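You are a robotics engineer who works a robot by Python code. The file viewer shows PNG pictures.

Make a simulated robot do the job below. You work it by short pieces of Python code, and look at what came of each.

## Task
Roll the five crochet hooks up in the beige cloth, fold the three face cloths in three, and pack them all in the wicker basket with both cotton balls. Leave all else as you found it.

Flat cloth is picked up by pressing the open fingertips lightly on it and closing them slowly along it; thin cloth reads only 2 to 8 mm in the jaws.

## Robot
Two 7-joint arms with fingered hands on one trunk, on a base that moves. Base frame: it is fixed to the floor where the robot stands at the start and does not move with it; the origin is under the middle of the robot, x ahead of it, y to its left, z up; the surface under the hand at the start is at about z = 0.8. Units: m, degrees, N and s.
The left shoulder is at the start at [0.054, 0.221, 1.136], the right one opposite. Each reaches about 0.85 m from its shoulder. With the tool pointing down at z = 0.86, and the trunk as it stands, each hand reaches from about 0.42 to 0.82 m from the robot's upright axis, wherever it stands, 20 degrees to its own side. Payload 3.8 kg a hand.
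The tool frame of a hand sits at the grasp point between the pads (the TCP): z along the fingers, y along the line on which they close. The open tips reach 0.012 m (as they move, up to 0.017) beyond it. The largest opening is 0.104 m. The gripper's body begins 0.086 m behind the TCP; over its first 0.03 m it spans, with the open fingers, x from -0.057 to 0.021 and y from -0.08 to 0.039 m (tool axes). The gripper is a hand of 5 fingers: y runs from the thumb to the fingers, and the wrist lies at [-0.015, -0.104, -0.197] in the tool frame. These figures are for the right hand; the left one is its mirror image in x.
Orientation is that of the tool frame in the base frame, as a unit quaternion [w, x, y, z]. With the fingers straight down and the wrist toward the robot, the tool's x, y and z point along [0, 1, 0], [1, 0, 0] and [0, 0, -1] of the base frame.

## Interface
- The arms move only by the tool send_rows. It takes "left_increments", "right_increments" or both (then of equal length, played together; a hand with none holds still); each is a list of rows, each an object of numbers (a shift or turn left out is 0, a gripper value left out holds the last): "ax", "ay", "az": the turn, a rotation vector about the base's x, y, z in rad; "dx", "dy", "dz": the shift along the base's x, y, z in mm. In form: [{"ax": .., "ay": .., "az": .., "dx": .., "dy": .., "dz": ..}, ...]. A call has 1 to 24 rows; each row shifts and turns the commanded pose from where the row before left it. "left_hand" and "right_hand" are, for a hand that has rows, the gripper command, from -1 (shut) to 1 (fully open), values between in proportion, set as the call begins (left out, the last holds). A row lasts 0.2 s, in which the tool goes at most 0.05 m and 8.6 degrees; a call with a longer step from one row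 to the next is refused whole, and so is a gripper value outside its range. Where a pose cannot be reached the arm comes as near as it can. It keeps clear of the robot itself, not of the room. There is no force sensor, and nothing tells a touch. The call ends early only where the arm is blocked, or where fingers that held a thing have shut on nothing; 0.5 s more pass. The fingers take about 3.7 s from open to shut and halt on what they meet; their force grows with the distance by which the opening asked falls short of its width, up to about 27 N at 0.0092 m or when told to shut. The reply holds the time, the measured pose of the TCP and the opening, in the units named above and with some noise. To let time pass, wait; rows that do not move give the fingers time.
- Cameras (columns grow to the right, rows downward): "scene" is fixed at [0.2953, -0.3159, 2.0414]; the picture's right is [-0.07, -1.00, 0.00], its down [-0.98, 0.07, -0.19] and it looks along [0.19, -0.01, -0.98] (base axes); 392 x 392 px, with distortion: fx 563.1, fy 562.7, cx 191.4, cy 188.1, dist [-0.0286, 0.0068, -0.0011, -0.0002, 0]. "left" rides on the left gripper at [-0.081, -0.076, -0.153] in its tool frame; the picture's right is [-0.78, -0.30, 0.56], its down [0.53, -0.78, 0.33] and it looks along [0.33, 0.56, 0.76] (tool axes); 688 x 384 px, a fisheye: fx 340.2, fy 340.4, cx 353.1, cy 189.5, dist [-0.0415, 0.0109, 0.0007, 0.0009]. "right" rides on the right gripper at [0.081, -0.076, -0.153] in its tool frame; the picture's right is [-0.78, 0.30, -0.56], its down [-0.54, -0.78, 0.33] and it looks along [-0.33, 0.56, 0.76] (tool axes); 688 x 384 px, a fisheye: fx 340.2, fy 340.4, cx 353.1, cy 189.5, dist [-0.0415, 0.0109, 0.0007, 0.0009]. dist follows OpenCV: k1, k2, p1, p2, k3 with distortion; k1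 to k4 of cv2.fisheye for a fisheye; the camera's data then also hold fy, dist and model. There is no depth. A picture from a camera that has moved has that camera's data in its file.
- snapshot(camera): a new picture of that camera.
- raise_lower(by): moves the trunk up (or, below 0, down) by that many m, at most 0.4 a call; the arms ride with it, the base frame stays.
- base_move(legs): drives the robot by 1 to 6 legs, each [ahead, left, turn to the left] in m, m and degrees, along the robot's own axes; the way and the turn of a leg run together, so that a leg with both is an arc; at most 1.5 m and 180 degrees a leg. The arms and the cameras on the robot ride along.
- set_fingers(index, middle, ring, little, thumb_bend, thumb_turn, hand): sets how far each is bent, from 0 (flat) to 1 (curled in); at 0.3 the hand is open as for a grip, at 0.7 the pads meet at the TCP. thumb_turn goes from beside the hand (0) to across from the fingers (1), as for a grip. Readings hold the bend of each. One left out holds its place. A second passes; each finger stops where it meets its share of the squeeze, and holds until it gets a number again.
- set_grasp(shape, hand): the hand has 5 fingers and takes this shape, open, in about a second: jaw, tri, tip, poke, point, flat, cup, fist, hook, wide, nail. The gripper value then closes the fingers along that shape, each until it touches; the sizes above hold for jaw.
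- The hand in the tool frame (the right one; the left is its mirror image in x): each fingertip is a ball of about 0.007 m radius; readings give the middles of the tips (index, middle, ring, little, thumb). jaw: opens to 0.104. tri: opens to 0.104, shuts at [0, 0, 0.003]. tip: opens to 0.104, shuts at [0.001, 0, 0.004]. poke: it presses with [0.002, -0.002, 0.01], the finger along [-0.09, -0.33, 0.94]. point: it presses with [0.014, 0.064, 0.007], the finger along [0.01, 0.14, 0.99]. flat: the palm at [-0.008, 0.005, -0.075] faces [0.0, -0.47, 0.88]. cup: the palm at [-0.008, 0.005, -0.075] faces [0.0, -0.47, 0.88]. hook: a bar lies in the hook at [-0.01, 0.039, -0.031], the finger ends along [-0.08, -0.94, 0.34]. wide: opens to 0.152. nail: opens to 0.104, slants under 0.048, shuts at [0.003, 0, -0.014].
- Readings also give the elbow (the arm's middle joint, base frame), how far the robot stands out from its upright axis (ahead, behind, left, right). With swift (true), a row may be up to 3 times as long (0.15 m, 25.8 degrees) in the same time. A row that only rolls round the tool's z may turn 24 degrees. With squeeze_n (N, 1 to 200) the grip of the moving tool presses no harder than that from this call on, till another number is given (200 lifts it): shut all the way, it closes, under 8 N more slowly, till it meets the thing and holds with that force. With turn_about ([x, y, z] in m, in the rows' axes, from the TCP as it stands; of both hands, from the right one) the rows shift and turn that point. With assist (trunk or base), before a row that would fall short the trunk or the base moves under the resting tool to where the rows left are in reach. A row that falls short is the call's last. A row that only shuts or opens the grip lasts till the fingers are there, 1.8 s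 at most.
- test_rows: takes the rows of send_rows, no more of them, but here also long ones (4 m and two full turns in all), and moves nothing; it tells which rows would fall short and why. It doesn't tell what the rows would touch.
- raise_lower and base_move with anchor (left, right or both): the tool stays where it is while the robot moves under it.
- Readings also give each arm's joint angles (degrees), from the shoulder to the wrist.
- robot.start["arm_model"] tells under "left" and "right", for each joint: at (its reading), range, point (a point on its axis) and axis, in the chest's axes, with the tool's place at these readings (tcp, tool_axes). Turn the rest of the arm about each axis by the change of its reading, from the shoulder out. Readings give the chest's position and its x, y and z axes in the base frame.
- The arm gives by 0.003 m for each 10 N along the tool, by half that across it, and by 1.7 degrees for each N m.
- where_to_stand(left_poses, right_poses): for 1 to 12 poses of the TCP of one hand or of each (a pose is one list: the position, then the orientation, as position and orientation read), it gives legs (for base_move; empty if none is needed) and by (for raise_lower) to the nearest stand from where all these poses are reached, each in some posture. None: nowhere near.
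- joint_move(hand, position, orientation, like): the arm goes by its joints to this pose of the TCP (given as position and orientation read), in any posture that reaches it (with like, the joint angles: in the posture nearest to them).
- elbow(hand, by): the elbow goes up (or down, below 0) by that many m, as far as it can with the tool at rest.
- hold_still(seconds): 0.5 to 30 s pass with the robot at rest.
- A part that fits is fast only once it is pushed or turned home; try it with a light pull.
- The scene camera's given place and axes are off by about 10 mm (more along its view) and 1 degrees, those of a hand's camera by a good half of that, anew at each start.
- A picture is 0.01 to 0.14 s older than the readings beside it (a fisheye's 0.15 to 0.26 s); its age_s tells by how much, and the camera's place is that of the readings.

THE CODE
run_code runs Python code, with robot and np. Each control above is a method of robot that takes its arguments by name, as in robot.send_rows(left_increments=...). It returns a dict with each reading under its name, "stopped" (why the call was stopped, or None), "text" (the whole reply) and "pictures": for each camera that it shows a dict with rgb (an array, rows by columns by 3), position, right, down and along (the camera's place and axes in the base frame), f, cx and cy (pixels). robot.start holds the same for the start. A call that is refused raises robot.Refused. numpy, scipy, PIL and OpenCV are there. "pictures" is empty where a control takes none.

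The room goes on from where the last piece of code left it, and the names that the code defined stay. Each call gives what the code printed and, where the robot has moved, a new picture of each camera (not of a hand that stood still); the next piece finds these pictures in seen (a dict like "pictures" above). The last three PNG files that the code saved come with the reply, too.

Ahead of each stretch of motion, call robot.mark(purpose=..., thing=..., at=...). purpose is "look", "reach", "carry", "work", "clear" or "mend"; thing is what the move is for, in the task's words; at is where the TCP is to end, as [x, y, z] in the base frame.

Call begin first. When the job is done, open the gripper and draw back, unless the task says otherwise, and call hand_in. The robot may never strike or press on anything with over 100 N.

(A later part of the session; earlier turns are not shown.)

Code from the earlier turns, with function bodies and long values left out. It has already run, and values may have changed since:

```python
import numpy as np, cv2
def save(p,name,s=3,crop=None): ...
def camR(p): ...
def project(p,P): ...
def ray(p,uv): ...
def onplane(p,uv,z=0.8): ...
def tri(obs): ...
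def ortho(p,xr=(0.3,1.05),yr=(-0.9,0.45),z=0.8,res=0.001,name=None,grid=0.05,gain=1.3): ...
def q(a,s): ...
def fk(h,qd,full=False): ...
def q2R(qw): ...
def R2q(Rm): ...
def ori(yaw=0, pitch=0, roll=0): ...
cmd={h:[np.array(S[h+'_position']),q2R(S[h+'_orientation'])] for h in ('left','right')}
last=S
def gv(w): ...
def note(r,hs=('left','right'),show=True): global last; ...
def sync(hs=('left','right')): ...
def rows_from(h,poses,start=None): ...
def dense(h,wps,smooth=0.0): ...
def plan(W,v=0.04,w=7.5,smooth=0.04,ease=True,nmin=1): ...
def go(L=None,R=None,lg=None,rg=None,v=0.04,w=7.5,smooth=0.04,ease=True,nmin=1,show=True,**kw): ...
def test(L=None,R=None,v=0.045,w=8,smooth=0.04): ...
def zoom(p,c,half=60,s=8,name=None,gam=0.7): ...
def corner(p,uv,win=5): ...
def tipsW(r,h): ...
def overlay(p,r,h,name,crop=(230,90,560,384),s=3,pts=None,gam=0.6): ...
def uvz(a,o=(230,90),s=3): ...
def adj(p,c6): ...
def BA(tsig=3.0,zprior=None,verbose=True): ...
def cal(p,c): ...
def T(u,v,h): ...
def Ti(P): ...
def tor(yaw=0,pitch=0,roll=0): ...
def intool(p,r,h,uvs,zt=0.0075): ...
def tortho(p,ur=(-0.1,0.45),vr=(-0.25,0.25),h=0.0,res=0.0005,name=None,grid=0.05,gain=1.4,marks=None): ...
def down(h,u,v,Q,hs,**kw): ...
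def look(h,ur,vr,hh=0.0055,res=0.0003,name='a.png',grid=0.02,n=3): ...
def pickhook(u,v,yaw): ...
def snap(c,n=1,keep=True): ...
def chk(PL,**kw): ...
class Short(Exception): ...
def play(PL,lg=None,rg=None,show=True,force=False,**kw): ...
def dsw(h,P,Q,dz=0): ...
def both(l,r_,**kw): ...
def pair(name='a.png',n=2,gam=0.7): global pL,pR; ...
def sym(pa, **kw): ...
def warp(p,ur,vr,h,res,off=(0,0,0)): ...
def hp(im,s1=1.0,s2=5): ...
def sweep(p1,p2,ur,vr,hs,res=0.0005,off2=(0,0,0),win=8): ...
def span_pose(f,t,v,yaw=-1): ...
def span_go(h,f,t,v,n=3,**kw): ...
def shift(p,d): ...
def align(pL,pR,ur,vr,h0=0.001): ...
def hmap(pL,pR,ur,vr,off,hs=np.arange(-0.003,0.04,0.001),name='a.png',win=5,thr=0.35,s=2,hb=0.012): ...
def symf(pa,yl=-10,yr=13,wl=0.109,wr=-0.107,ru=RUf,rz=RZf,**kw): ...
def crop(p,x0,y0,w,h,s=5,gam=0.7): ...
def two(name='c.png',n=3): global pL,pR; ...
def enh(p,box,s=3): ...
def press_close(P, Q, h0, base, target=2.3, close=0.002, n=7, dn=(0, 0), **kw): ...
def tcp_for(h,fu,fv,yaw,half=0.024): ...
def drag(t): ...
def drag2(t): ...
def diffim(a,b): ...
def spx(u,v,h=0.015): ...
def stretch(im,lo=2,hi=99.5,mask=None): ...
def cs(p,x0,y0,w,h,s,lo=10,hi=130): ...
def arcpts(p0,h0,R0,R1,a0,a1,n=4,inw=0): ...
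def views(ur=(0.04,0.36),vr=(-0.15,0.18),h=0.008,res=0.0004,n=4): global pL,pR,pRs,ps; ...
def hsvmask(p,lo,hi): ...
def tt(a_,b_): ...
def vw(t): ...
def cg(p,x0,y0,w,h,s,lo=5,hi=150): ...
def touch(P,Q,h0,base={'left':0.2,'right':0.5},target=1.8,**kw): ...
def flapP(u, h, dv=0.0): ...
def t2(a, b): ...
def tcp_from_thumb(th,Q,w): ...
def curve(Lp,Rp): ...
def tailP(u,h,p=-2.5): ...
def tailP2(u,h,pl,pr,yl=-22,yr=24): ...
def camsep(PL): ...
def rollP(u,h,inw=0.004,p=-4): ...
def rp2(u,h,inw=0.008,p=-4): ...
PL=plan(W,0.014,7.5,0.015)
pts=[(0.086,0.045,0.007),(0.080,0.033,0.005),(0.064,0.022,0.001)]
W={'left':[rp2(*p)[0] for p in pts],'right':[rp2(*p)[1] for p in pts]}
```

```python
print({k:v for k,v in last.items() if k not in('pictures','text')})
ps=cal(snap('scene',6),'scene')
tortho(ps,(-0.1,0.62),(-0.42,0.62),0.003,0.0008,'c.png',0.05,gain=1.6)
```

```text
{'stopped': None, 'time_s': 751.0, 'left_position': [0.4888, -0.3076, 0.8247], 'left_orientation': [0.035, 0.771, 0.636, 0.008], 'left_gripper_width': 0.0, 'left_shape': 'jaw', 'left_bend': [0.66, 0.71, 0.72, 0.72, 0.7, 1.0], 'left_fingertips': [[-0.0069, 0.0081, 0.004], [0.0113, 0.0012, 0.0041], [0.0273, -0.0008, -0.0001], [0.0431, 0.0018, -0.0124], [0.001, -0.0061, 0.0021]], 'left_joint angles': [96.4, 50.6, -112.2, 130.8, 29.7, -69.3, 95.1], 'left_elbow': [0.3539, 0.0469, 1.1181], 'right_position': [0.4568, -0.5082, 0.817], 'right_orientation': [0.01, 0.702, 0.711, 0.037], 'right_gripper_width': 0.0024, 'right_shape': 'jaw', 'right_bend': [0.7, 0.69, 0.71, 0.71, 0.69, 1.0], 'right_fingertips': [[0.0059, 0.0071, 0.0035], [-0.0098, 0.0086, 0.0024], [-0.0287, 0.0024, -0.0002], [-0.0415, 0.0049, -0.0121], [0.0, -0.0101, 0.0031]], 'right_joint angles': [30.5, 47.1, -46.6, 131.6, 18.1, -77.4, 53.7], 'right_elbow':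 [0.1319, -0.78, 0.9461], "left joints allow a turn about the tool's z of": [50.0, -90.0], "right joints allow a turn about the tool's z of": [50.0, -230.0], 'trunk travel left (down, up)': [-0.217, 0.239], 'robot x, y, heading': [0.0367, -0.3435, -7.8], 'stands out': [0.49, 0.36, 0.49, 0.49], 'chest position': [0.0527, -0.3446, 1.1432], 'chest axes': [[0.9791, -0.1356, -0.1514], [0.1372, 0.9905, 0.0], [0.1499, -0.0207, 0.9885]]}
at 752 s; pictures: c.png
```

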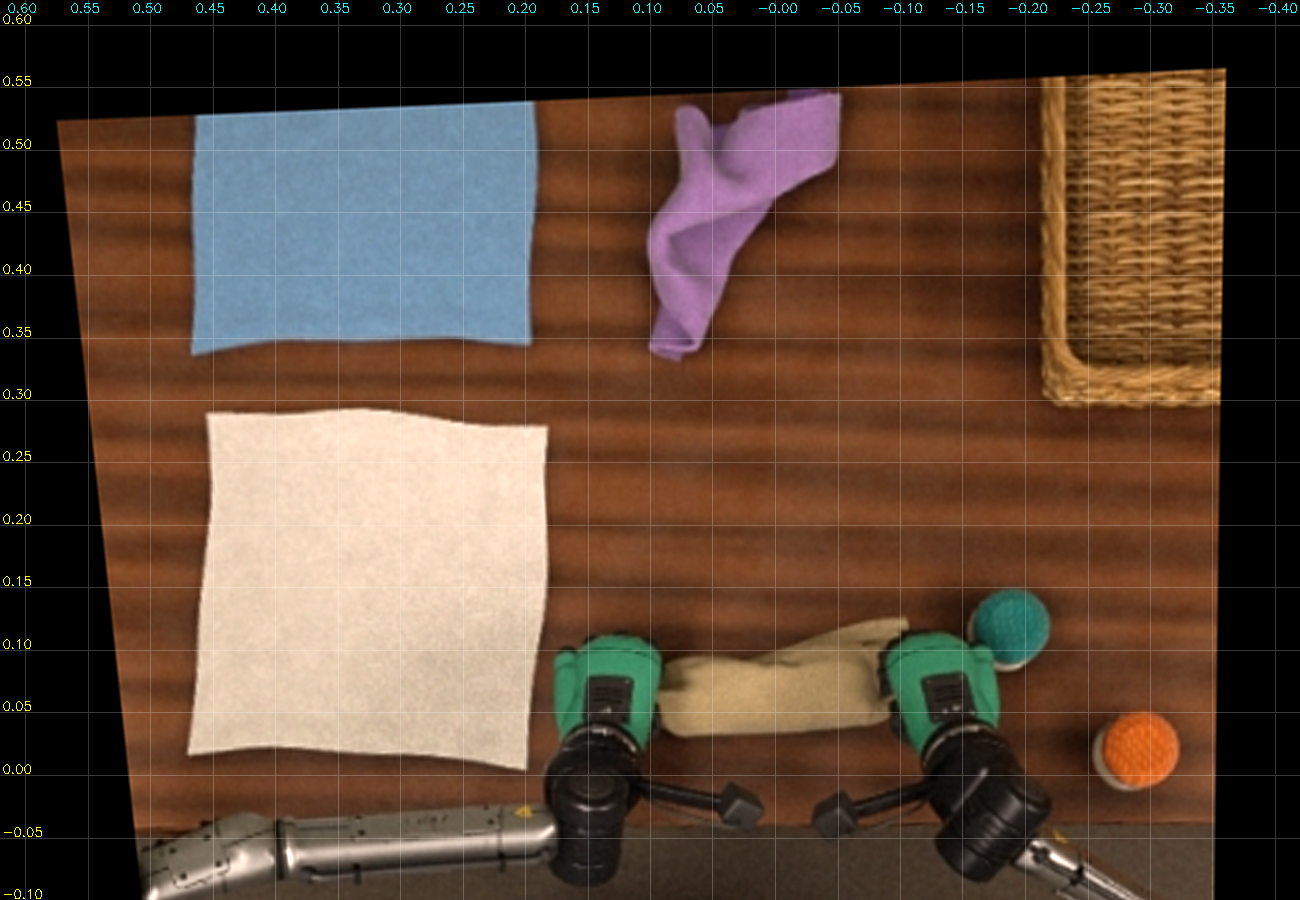

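```python
def tst(u,h,p,dv=0.108,y=-3,r=3):
    W={'left':[(T(u,0.011+dv,h),tor(y,p,-r))],'right':[(T(u-0.011,0.011-dv,h-0.007),tor(y,p,r))]}
    PL=plan(W,0.045,8,0.0)
    ok=chk(PL); print((u,h,p),ok,camsep(PL)[-1])
for a in [(0.02,0.025,-20),(0.05,0.025,-20),(0.05,0.025,-30),(0.435,0.01,-2.5),(0.40,0.01,-2.5),(0.465,0.01,-2.5)]: tst(*a)
```

```text
(0.02, 0.025, -20) True 0.071
(0.05, 0.025, -20) True 0.071
(0.05, 0.025, -30) True 0.071
TEST: left hand would fall short: row 9, 10 (row 9: the arm is stretched; short by 0.025 m and 0.0 degrees; the last pose is in reach with the trunk moved by -0.2 m; with assist the robot looks for a place from which the rows are in reach)
right hand would fall short: row 9, 10 (row 9: the arm is stretched; short by 0.017 m and 0.0 degrees; the last pose is in reach with the trunk moved by -0.15 m; with assist the robot looks for a place from which the rows are in reach)
left fingertips at the last pose, as now bent (base frame): [[0.864, -0.355, 0.808], [0.861, -0.335, 0.808], [0.861, -0.32, 0.811], [0.867, -0.304, 0.822], [0.852, -0.346, 0.81]]
right fingertips at the last pose, as now bent (bas
(0.435, 0.01, -2.5) False 0.071
TEST: left hand would fall short: row 9 (row 9: the arm is stretched; short by 0.01 m and 0.0 degrees; the last pose is in reach with the trunk moved by -0.1 m; with assist the robot looks for a place from which the rows are in reach)
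left fingertips at the last pose, as now bent (base frame): [[0.829, -0.351, 0.808], [0.826, -0.331, 0.808], [0.827, -0.316, 0.811], [0.832, -0.3, 0.822], [0.817, -0.341, 0.81]]
right fingertips at the last pose, as now bent (base frame): [[0.792, -0.549, 0.802], [0.791, -0.565, 0.802], [0.781, -0.582, 0.804], [0.781, -0.596, 0.815], [0.774, -0.552, 0.802]]
(0.4, 0.01, -2.5) False 0.071
TEST: left hand would fall short: row 8, 9, 10 (row 8: the arm is stretched; short by 0.009 m and 0.0 degrees; the last pose is in reach with the trunk moved by -0.15 m; with assist the robot looks for a place from which the rows are in reach)
right hand would fall short: row 9, 10 (row 9: the arm is stretched; short by 0.045 m and 1.0 degrees; the last pose is in reach with the trunk moved by -0.15 m; with assist the robot looks for a place from which the rows are in reach)
left fingertips at the last pose, as now bent (base frame): [[0.894, -0.36, 0.808], [0.89, -0.34, 0.808], [0.891, -0.324, 0.811], [0.897, -0.309, 0.822], [0.881, -0.35, 0.81]]
right fingertips at the last pose, as now bent (ba
(0.465, 0.01, -2.5) False 0.071
at 752 s; pictures: scene
```

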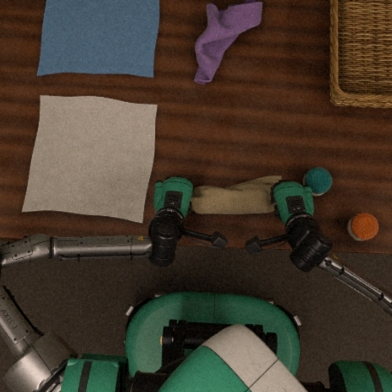

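```python
robot.mark(purpose='clear',thing='beige cloth roll',at=T(0.20,0.12,0.08).tolist())
QLw=tor(-3,-2.5,-3); QRw=tor(-3,-2.5,3)
try:
    go(L=[(T(0.064,0.112,0.024),tor(-3,-4,-2))],R=[(T(0.059,-0.099,0.017),tor(8,-4,2))],lg=gv(0.034),rg=gv(0.034),nmin=6,show=False)
except Short: pass
go(L=[(T(0.064,0.126,0.045),tor(-3,-4,-2)),(T(0.075,0.128,0.085),tor(-3,-4,-2)),(T(0.195,0.120,0.075),QLw)],R=[(T(0.056,-0.108,0.045),tor(8,-4,2)),(T(0.065,-0.108,0.085),tor(6,-4,2)),(T(0.183,-0.100,0.07),QRw)],v=0.03,smooth=0.03)
ps=cal(snap('scene',6),'scene')
tortho(ps,(-0.05,0.25),(-0.25,0.25),0.015,0.0005,'c.png',0.05,gain=1.6)
```

```text
left t 756.3 p [ 0.6194 -0.3138  0.8776] err mm [-0.9 -0.6  0.6] rot [ 0.2  0.1 -0.2] w 0.0338 q [101.9, 44.6, -104.9, 106.2, 50.9, -58.0, 74.3]
right t 756.3 p [ 0.5788 -0.5291  0.8726] err mm [-0.2  0.5  0.6] rot [0.4 0.3 0.2] w 0.0324 q [49.2, 32.3, -43.9, 108.6, 24.3, -85.6, 50.7]
at 756 s; pictures: scene, right, left, c.png
```

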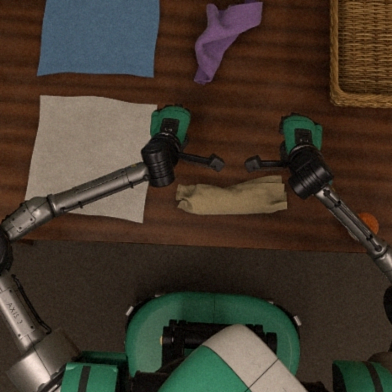

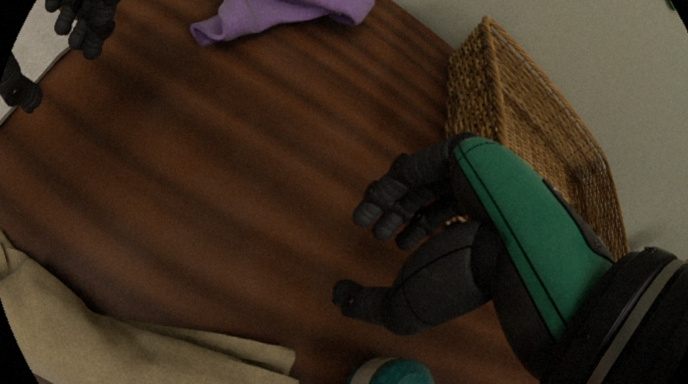

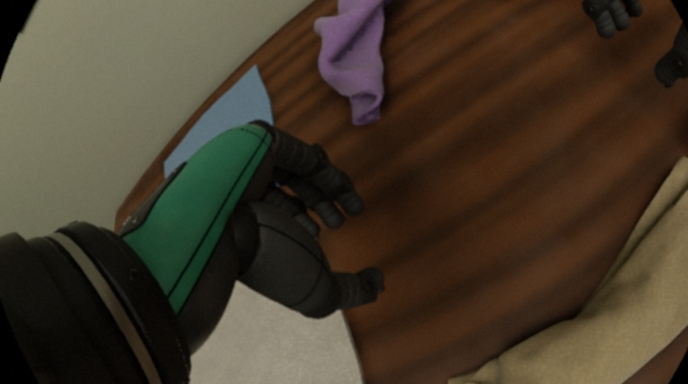

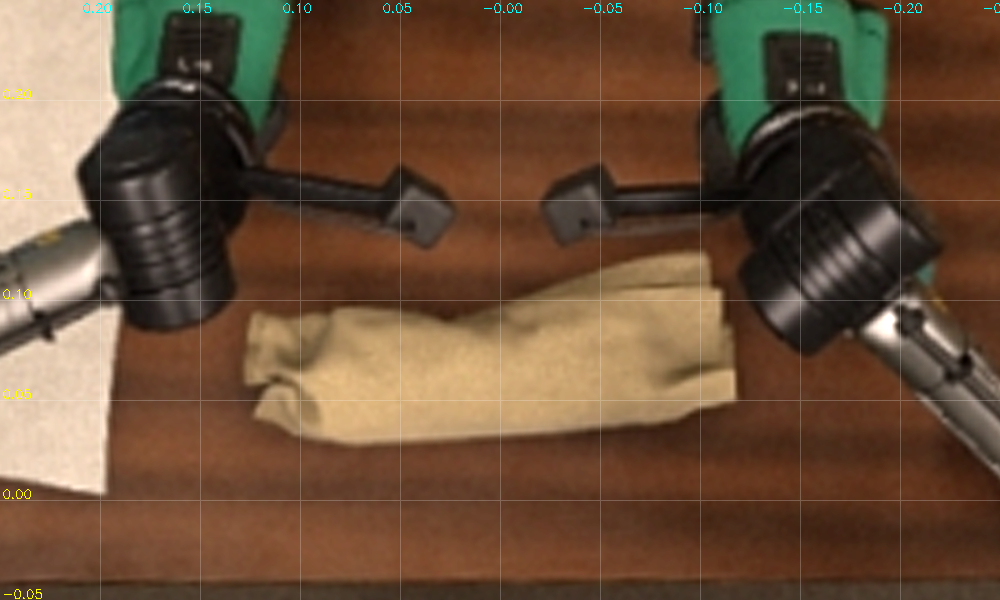

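```python
robot.mark(purpose='reach',thing='white face cloth',at=T(0.20,0.433,0.075).tolist())
r=robot.base_move(legs=[[0,0.313,0]]); note(r,show=False); sync()
print(r['stopped'],r['robot x, y, heading'],Ti(np.r_[r['robot x, y, heading'][:2],0.8]))
for h in ('left','right'): print(h,np.round(Ti(cmd[h][0]),4))
views((-0.02,0.36),(0.14,0.52),0.006,0.0005)
```

```text
None [0.0809, -0.027, -7.3] [-0.37790432  0.33135379 -0.002     ]
left [0.1937 0.4381 0.0756]
right [0.1837 0.2191 0.0703]
at 759 s; pictures: scene, right, left, a.png, b.png, c.png
```

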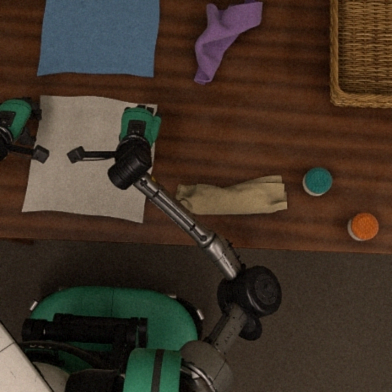

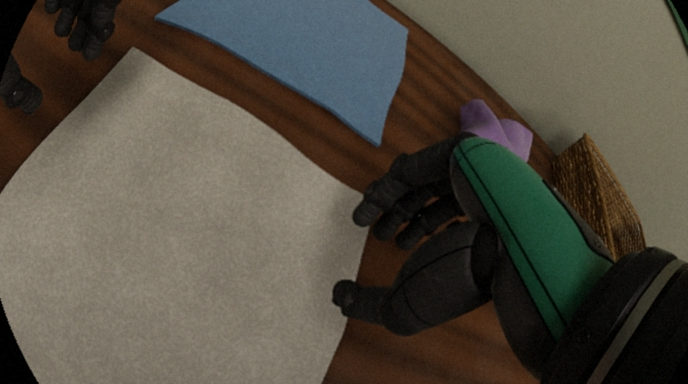

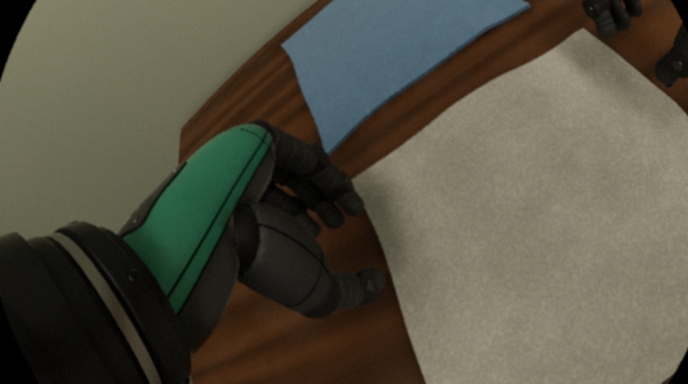

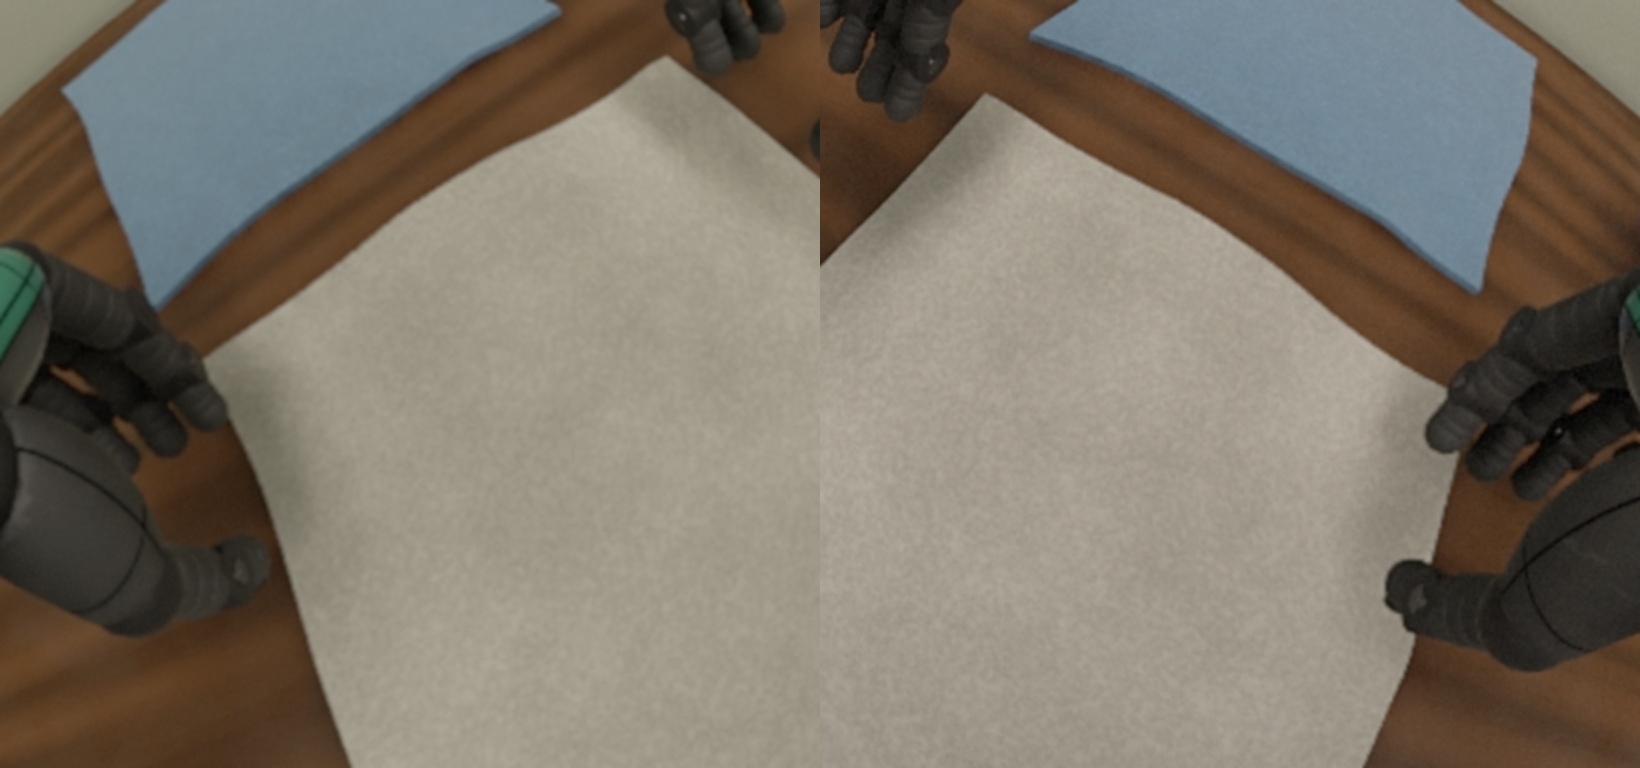

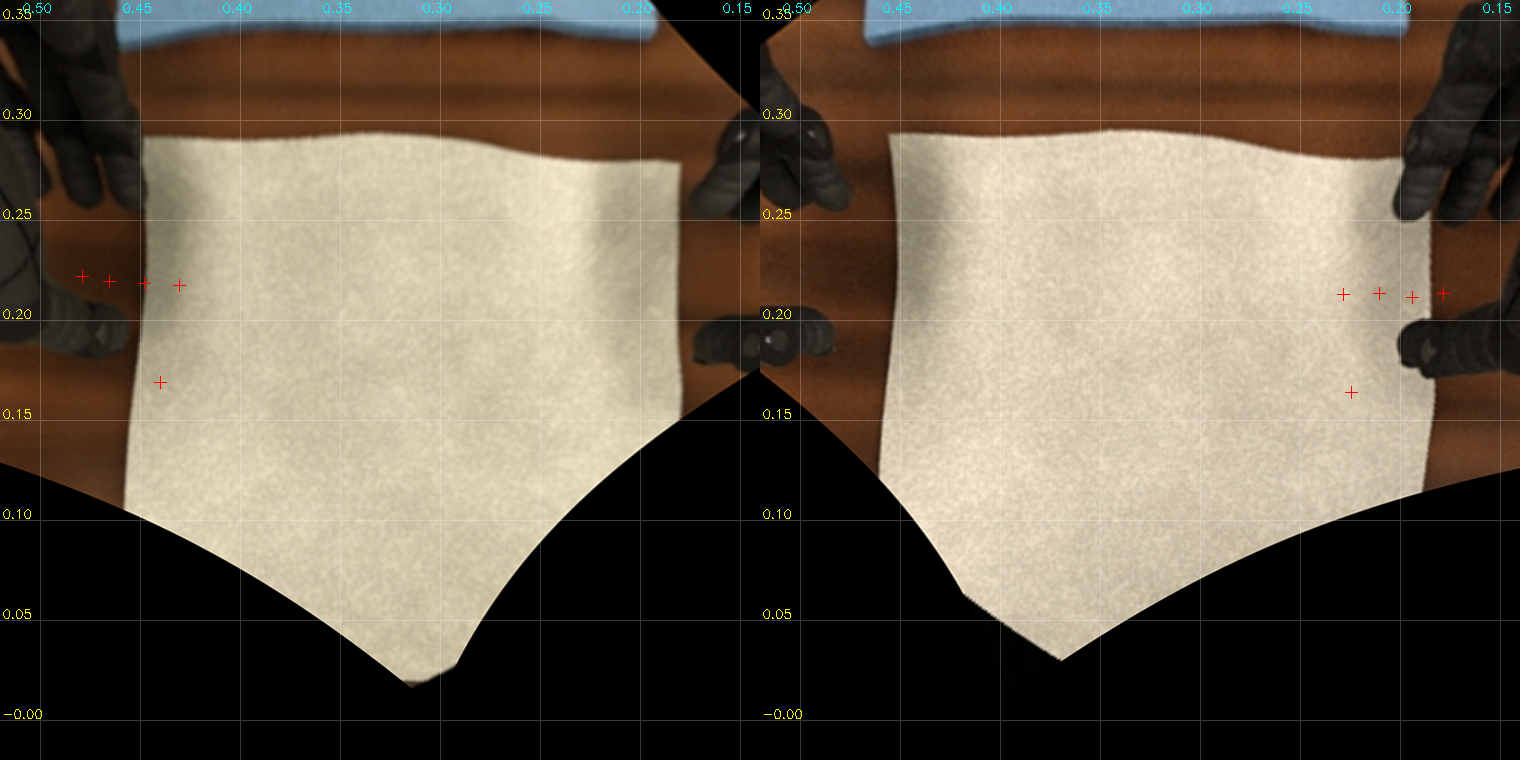

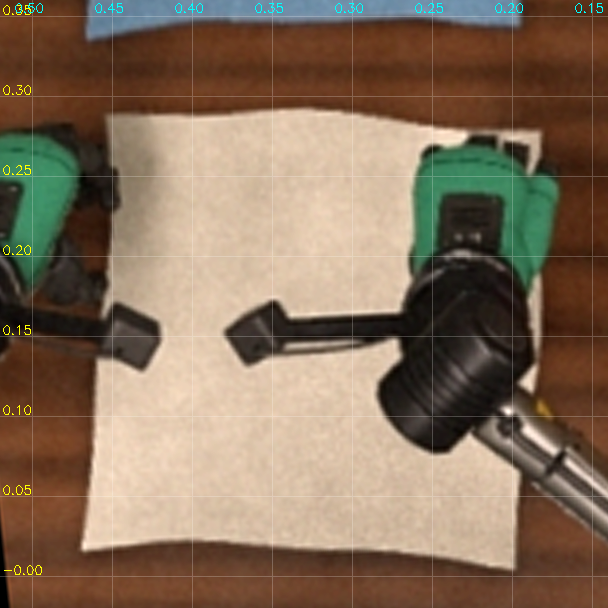

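```python
robot.mark(purpose='reach',thing='white face cloth',at=T(0.201,0.426,0.013).tolist())
QLw=tor(-2.5,-2.5,-3); QRw=tor(-2.5,-2.5,3)
Pw={'left':(0.201,0.426),'right':(0.186,0.205)}
go(L=[(T(*Pw['left'],0.024),QLw)],R=[(T(*Pw['right'],0.016),QRw)],v=0.025,show=False)
b={h:(last[h+'_position'][2]-cmd[h][0][2])*1000 for h in Pw}; print(b)
press_close(Pw,{'left':QLw,'right':QRw},{'left':0.0135,'right':0.0055},{'left':0.2,'right':0.2},target=2.4,close=0.002,n=7)
views((-0.02,0.36),(0.14,0.52),0.006,0.0005)
```

```text
{'left': np.float64(-1.1102230246251565e-13), 'right': np.float64(0.29999999999996696)}
press {'left': np.float64(2.3), 'right': np.float64(1.5)} {'left': 0.0135, 'right': 0.0055}
left t 763.7 p [ 0.6674 -0.0099  0.8183] err mm [0.1 0.9 2.9] rot [ 0.1 -0.2 -0.3] w 0.0 q [95.5, 39.8, -107.2, 100.2, 43.4, -53.9, 79.1]
right t 763.7 p [ 0.6227 -0.2266  0.8093] err mm [-0.1  1.2  2.7] rot [-0.1 -0.1  0.1] w 0.0 q [43.0, 34.0, -45.3, 104.9, 20.0, -76.0, 50.9]
left [[-0.0073, 0.0053, 0.005], [0.0115, 0.0039, 0.0036], [0.028, -0.0004, 0.0002], [0.0422, 0.002, -0.0134], [-0.0016, -0.0105, 0.0031]]
right [[0.0069, 0.0066, 0.0045], [-0.0061, 0.0033, 0.0043], [-0.0275, -0.0004, 0.0003], [-0.0433, 0.0016, -0.0117], [0.0005, -0.0085, 0.0039]]
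at 764 s; pictures: scene, right, left, a.png, b.png, c.png
```

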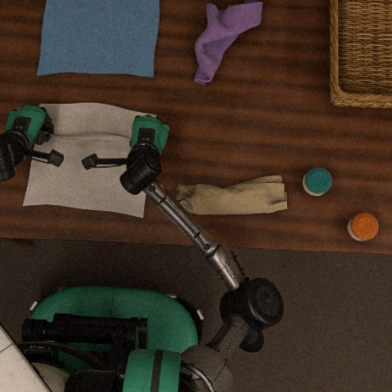

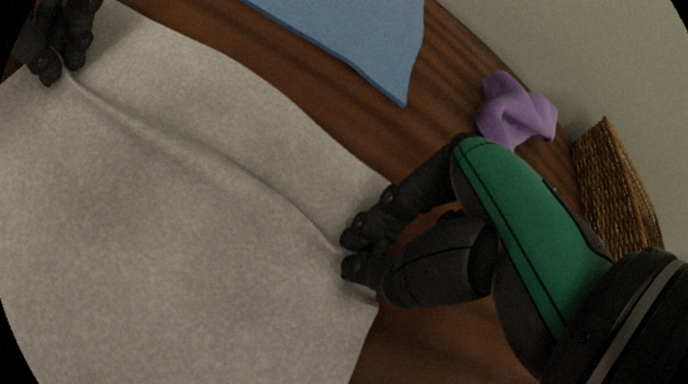

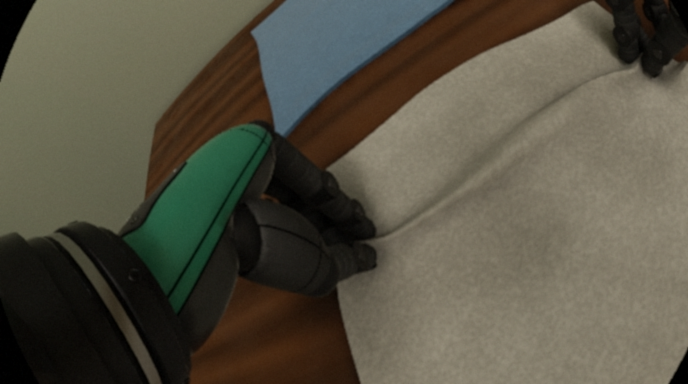

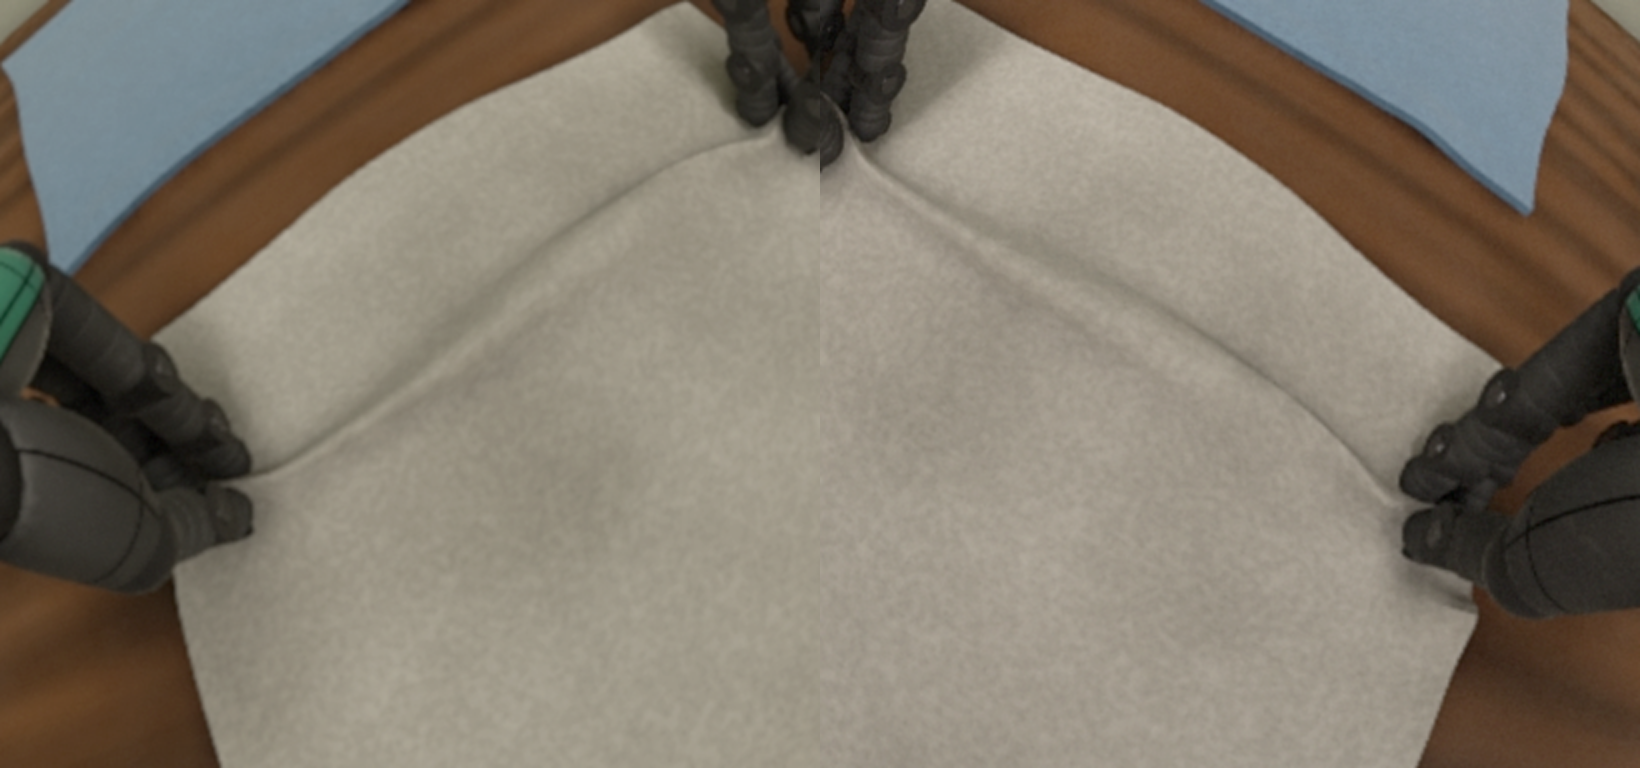

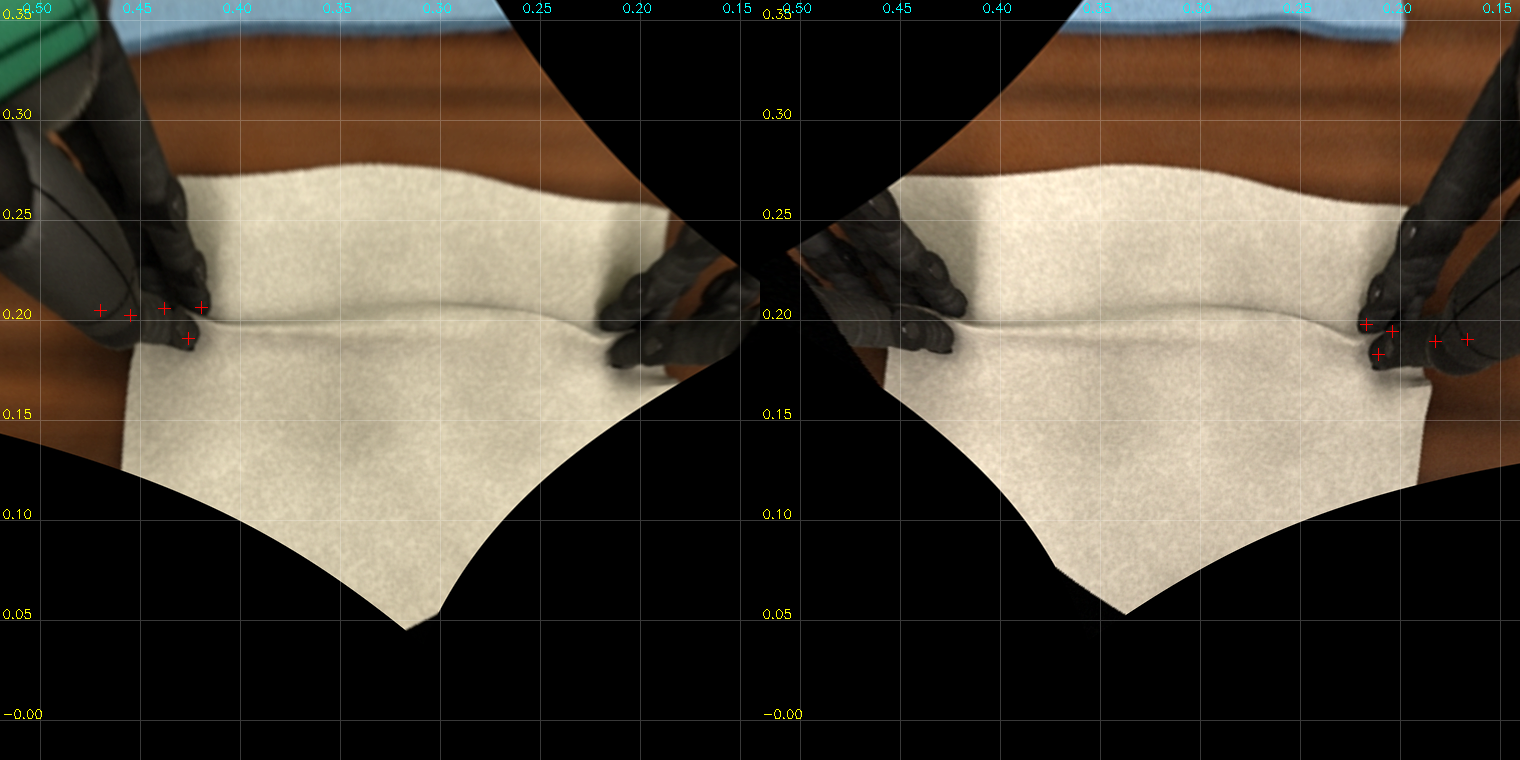

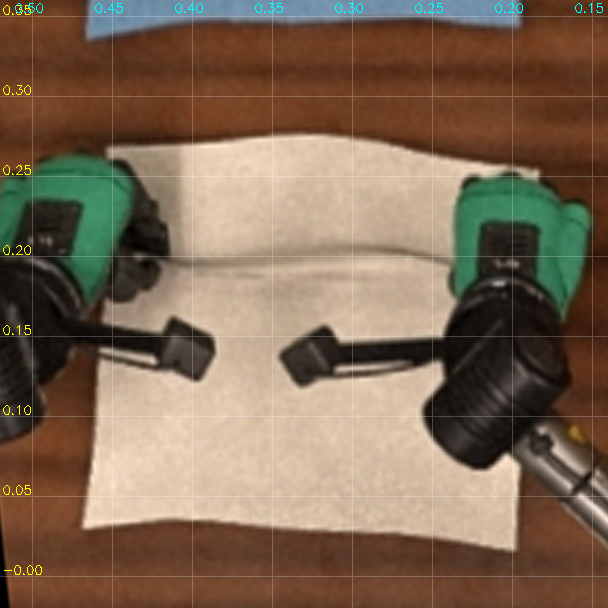

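```python
def fp(u,h,p,vl,vr,du,y=-2.5,r=3,dh=0.008):
    return (T(u,vl,h),tor(y,p,-r)),(T(u-du,vr,h-dh),tor(y,p,r))
pts=[(0.196,0.026,-2.5,0.4265,0.2052),(0.178,0.050,-4,0.4275,0.206),(0.15,0.075,-7,0.429,0.2075),(0.115,0.090,-10,0.431,0.2095)]
W={'left':[fp(*p,0.015)[0] for p in pts],'right':[fp(*p,0.015)[1] for p in pts]}
robot.mark(purpose='work',thing='white face cloth',at=T(0.045,0.435,0.026).tolist())
try: play(plan(W,0.016,7.5,0.015))
except Short: pass
print(last['left_fingertips'],last['right_fingertips'])
views((-0.05,0.25),(0.14,0.52),0.006,0.0005)
```

```text
left t 766.1 p [0.5825 0.0066 0.8924] err mm [-0.2  0.9  0.4] rot [-0.2  0.3  0.1] w 0.0 q [100.6, 53.2, -105.2, 128.6, 34.4, -67.6, 89.0]
right t 766.1 p [ 0.5383 -0.2104  0.8843] err mm [0.1 1.4 0.3] rot [0.  0.2 0. ] w 0.0 q [37.4, 43.0, -43.2, 132.2, 15.2, -87.8, 59.7]
[[-0.0069, 0.0059, 0.0055], [0.0115, 0.0039, 0.0036], [0.028, -0.0004, 0.0002], [0.0422, 0.002, -0.0134], [-0.0016, -0.0105, 0.0031]] [[0.0069, 0.0066, 0.0045], [-0.0061, 0.0033, 0.0043], [-0.0275, -0.0004, 0.0003], [-0.0433, 0.0016, -0.0117], [0.0005, -0.0085, 0.0039]]
at 766 s; pictures: scene, right, left, a.png, b.png, c.png
```

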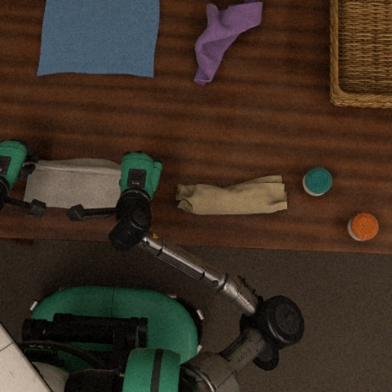

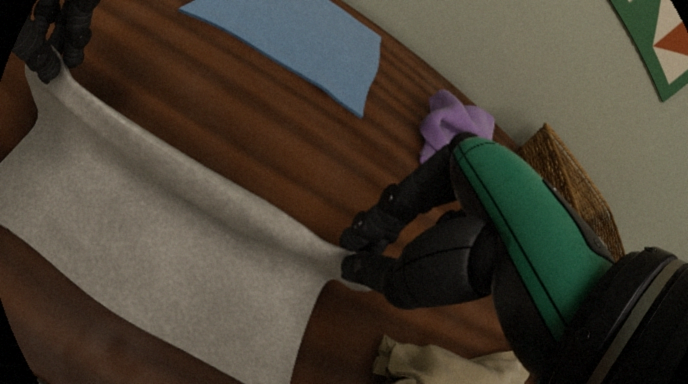

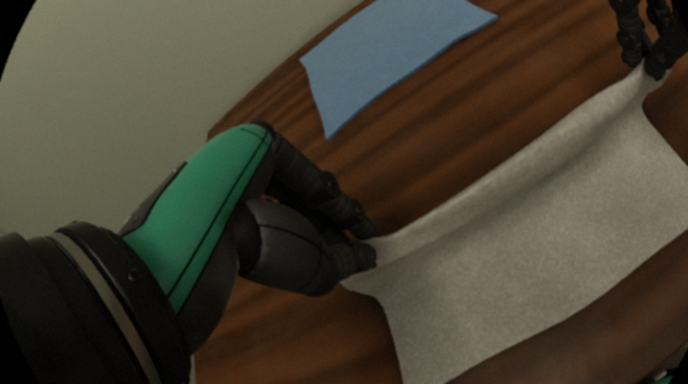

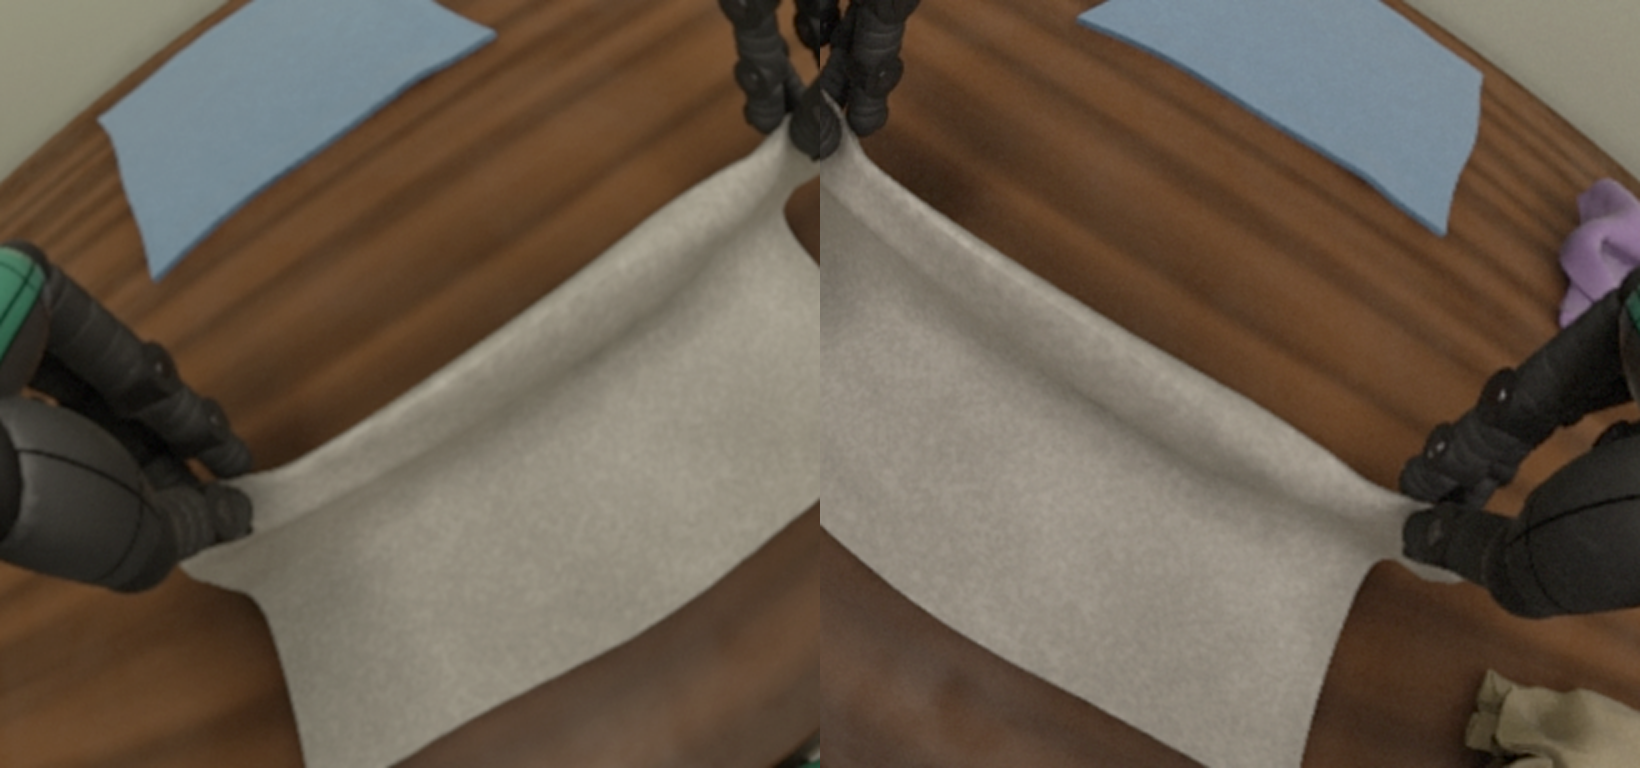

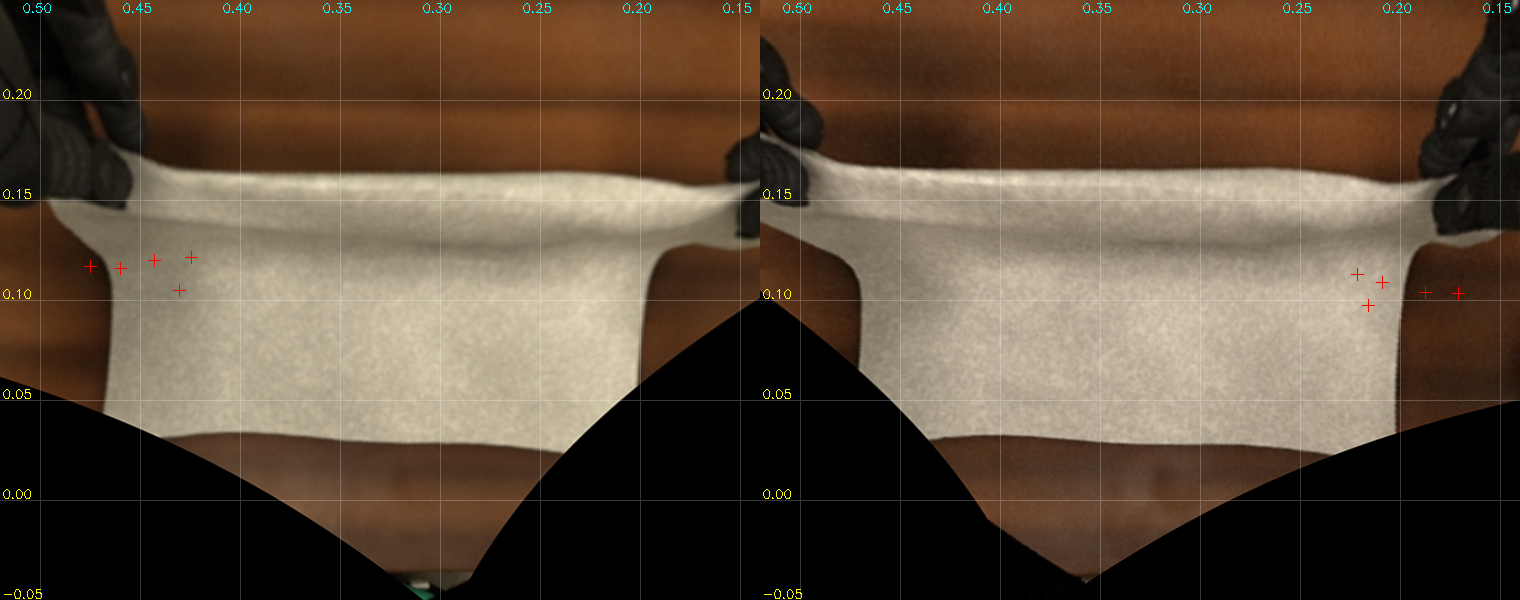

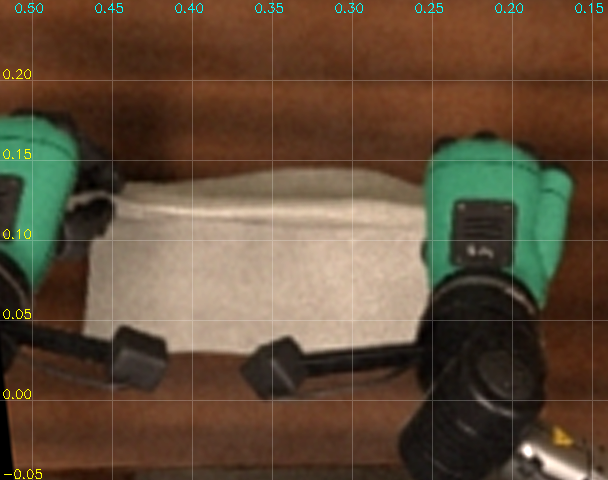

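```python
pts=[(0.085,0.080,-14,0.434,0.2125),(0.058,0.057,-18,0.437,0.2155),(0.040,0.029,-22,0.439,0.2175)]
W={'left':[fp(*p,0.015)[0] for p in pts],'right':[fp(*p,0.015)[1] for p in pts]}
try: play(plan(W,0.016,7.5,0.015))
except Short: pass
print(last['left_fingertips'],last['right_fingertips'])
views((-0.05,0.25),(0.14,0.52),0.012,0.0005)
```

```text
left t 768.4 p [0.5089 0.0247 0.8308] err mm [-0.6  1.  -0.2] rot [-0.2  0.  -0.1] w 0.0 q [86.6, 57.1, -117.4, 140.8, -5.7, -77.1, 105.9]
right t 768.4 p [ 0.4652 -0.1929  0.8238] err mm [0.3 0.9 0.8] rot [-0.2 -0.2  0.2] w 0.0 q [19.3, 51.3, -56.5, 141.5, -20.3, -78.1, 75.7]
[[-0.0069, 0.0059, 0.0055], [0.0115, 0.0039, 0.0036], [0.028, -0.0004, 0.0002], [0.0422, 0.002, -0.0134], [-0.0016, -0.0087, 0.0029]] [[0.0069, 0.0066, 0.0045], [-0.0061, 0.0033, 0.0043], [-0.0275, -0.0004, 0.0003], [-0.0433, 0.0016, -0.0117], [-0.0003, -0.0081, 0.0038]]
at 768 s; pictures: scene, right, left, a.png, b.png, c.png
```

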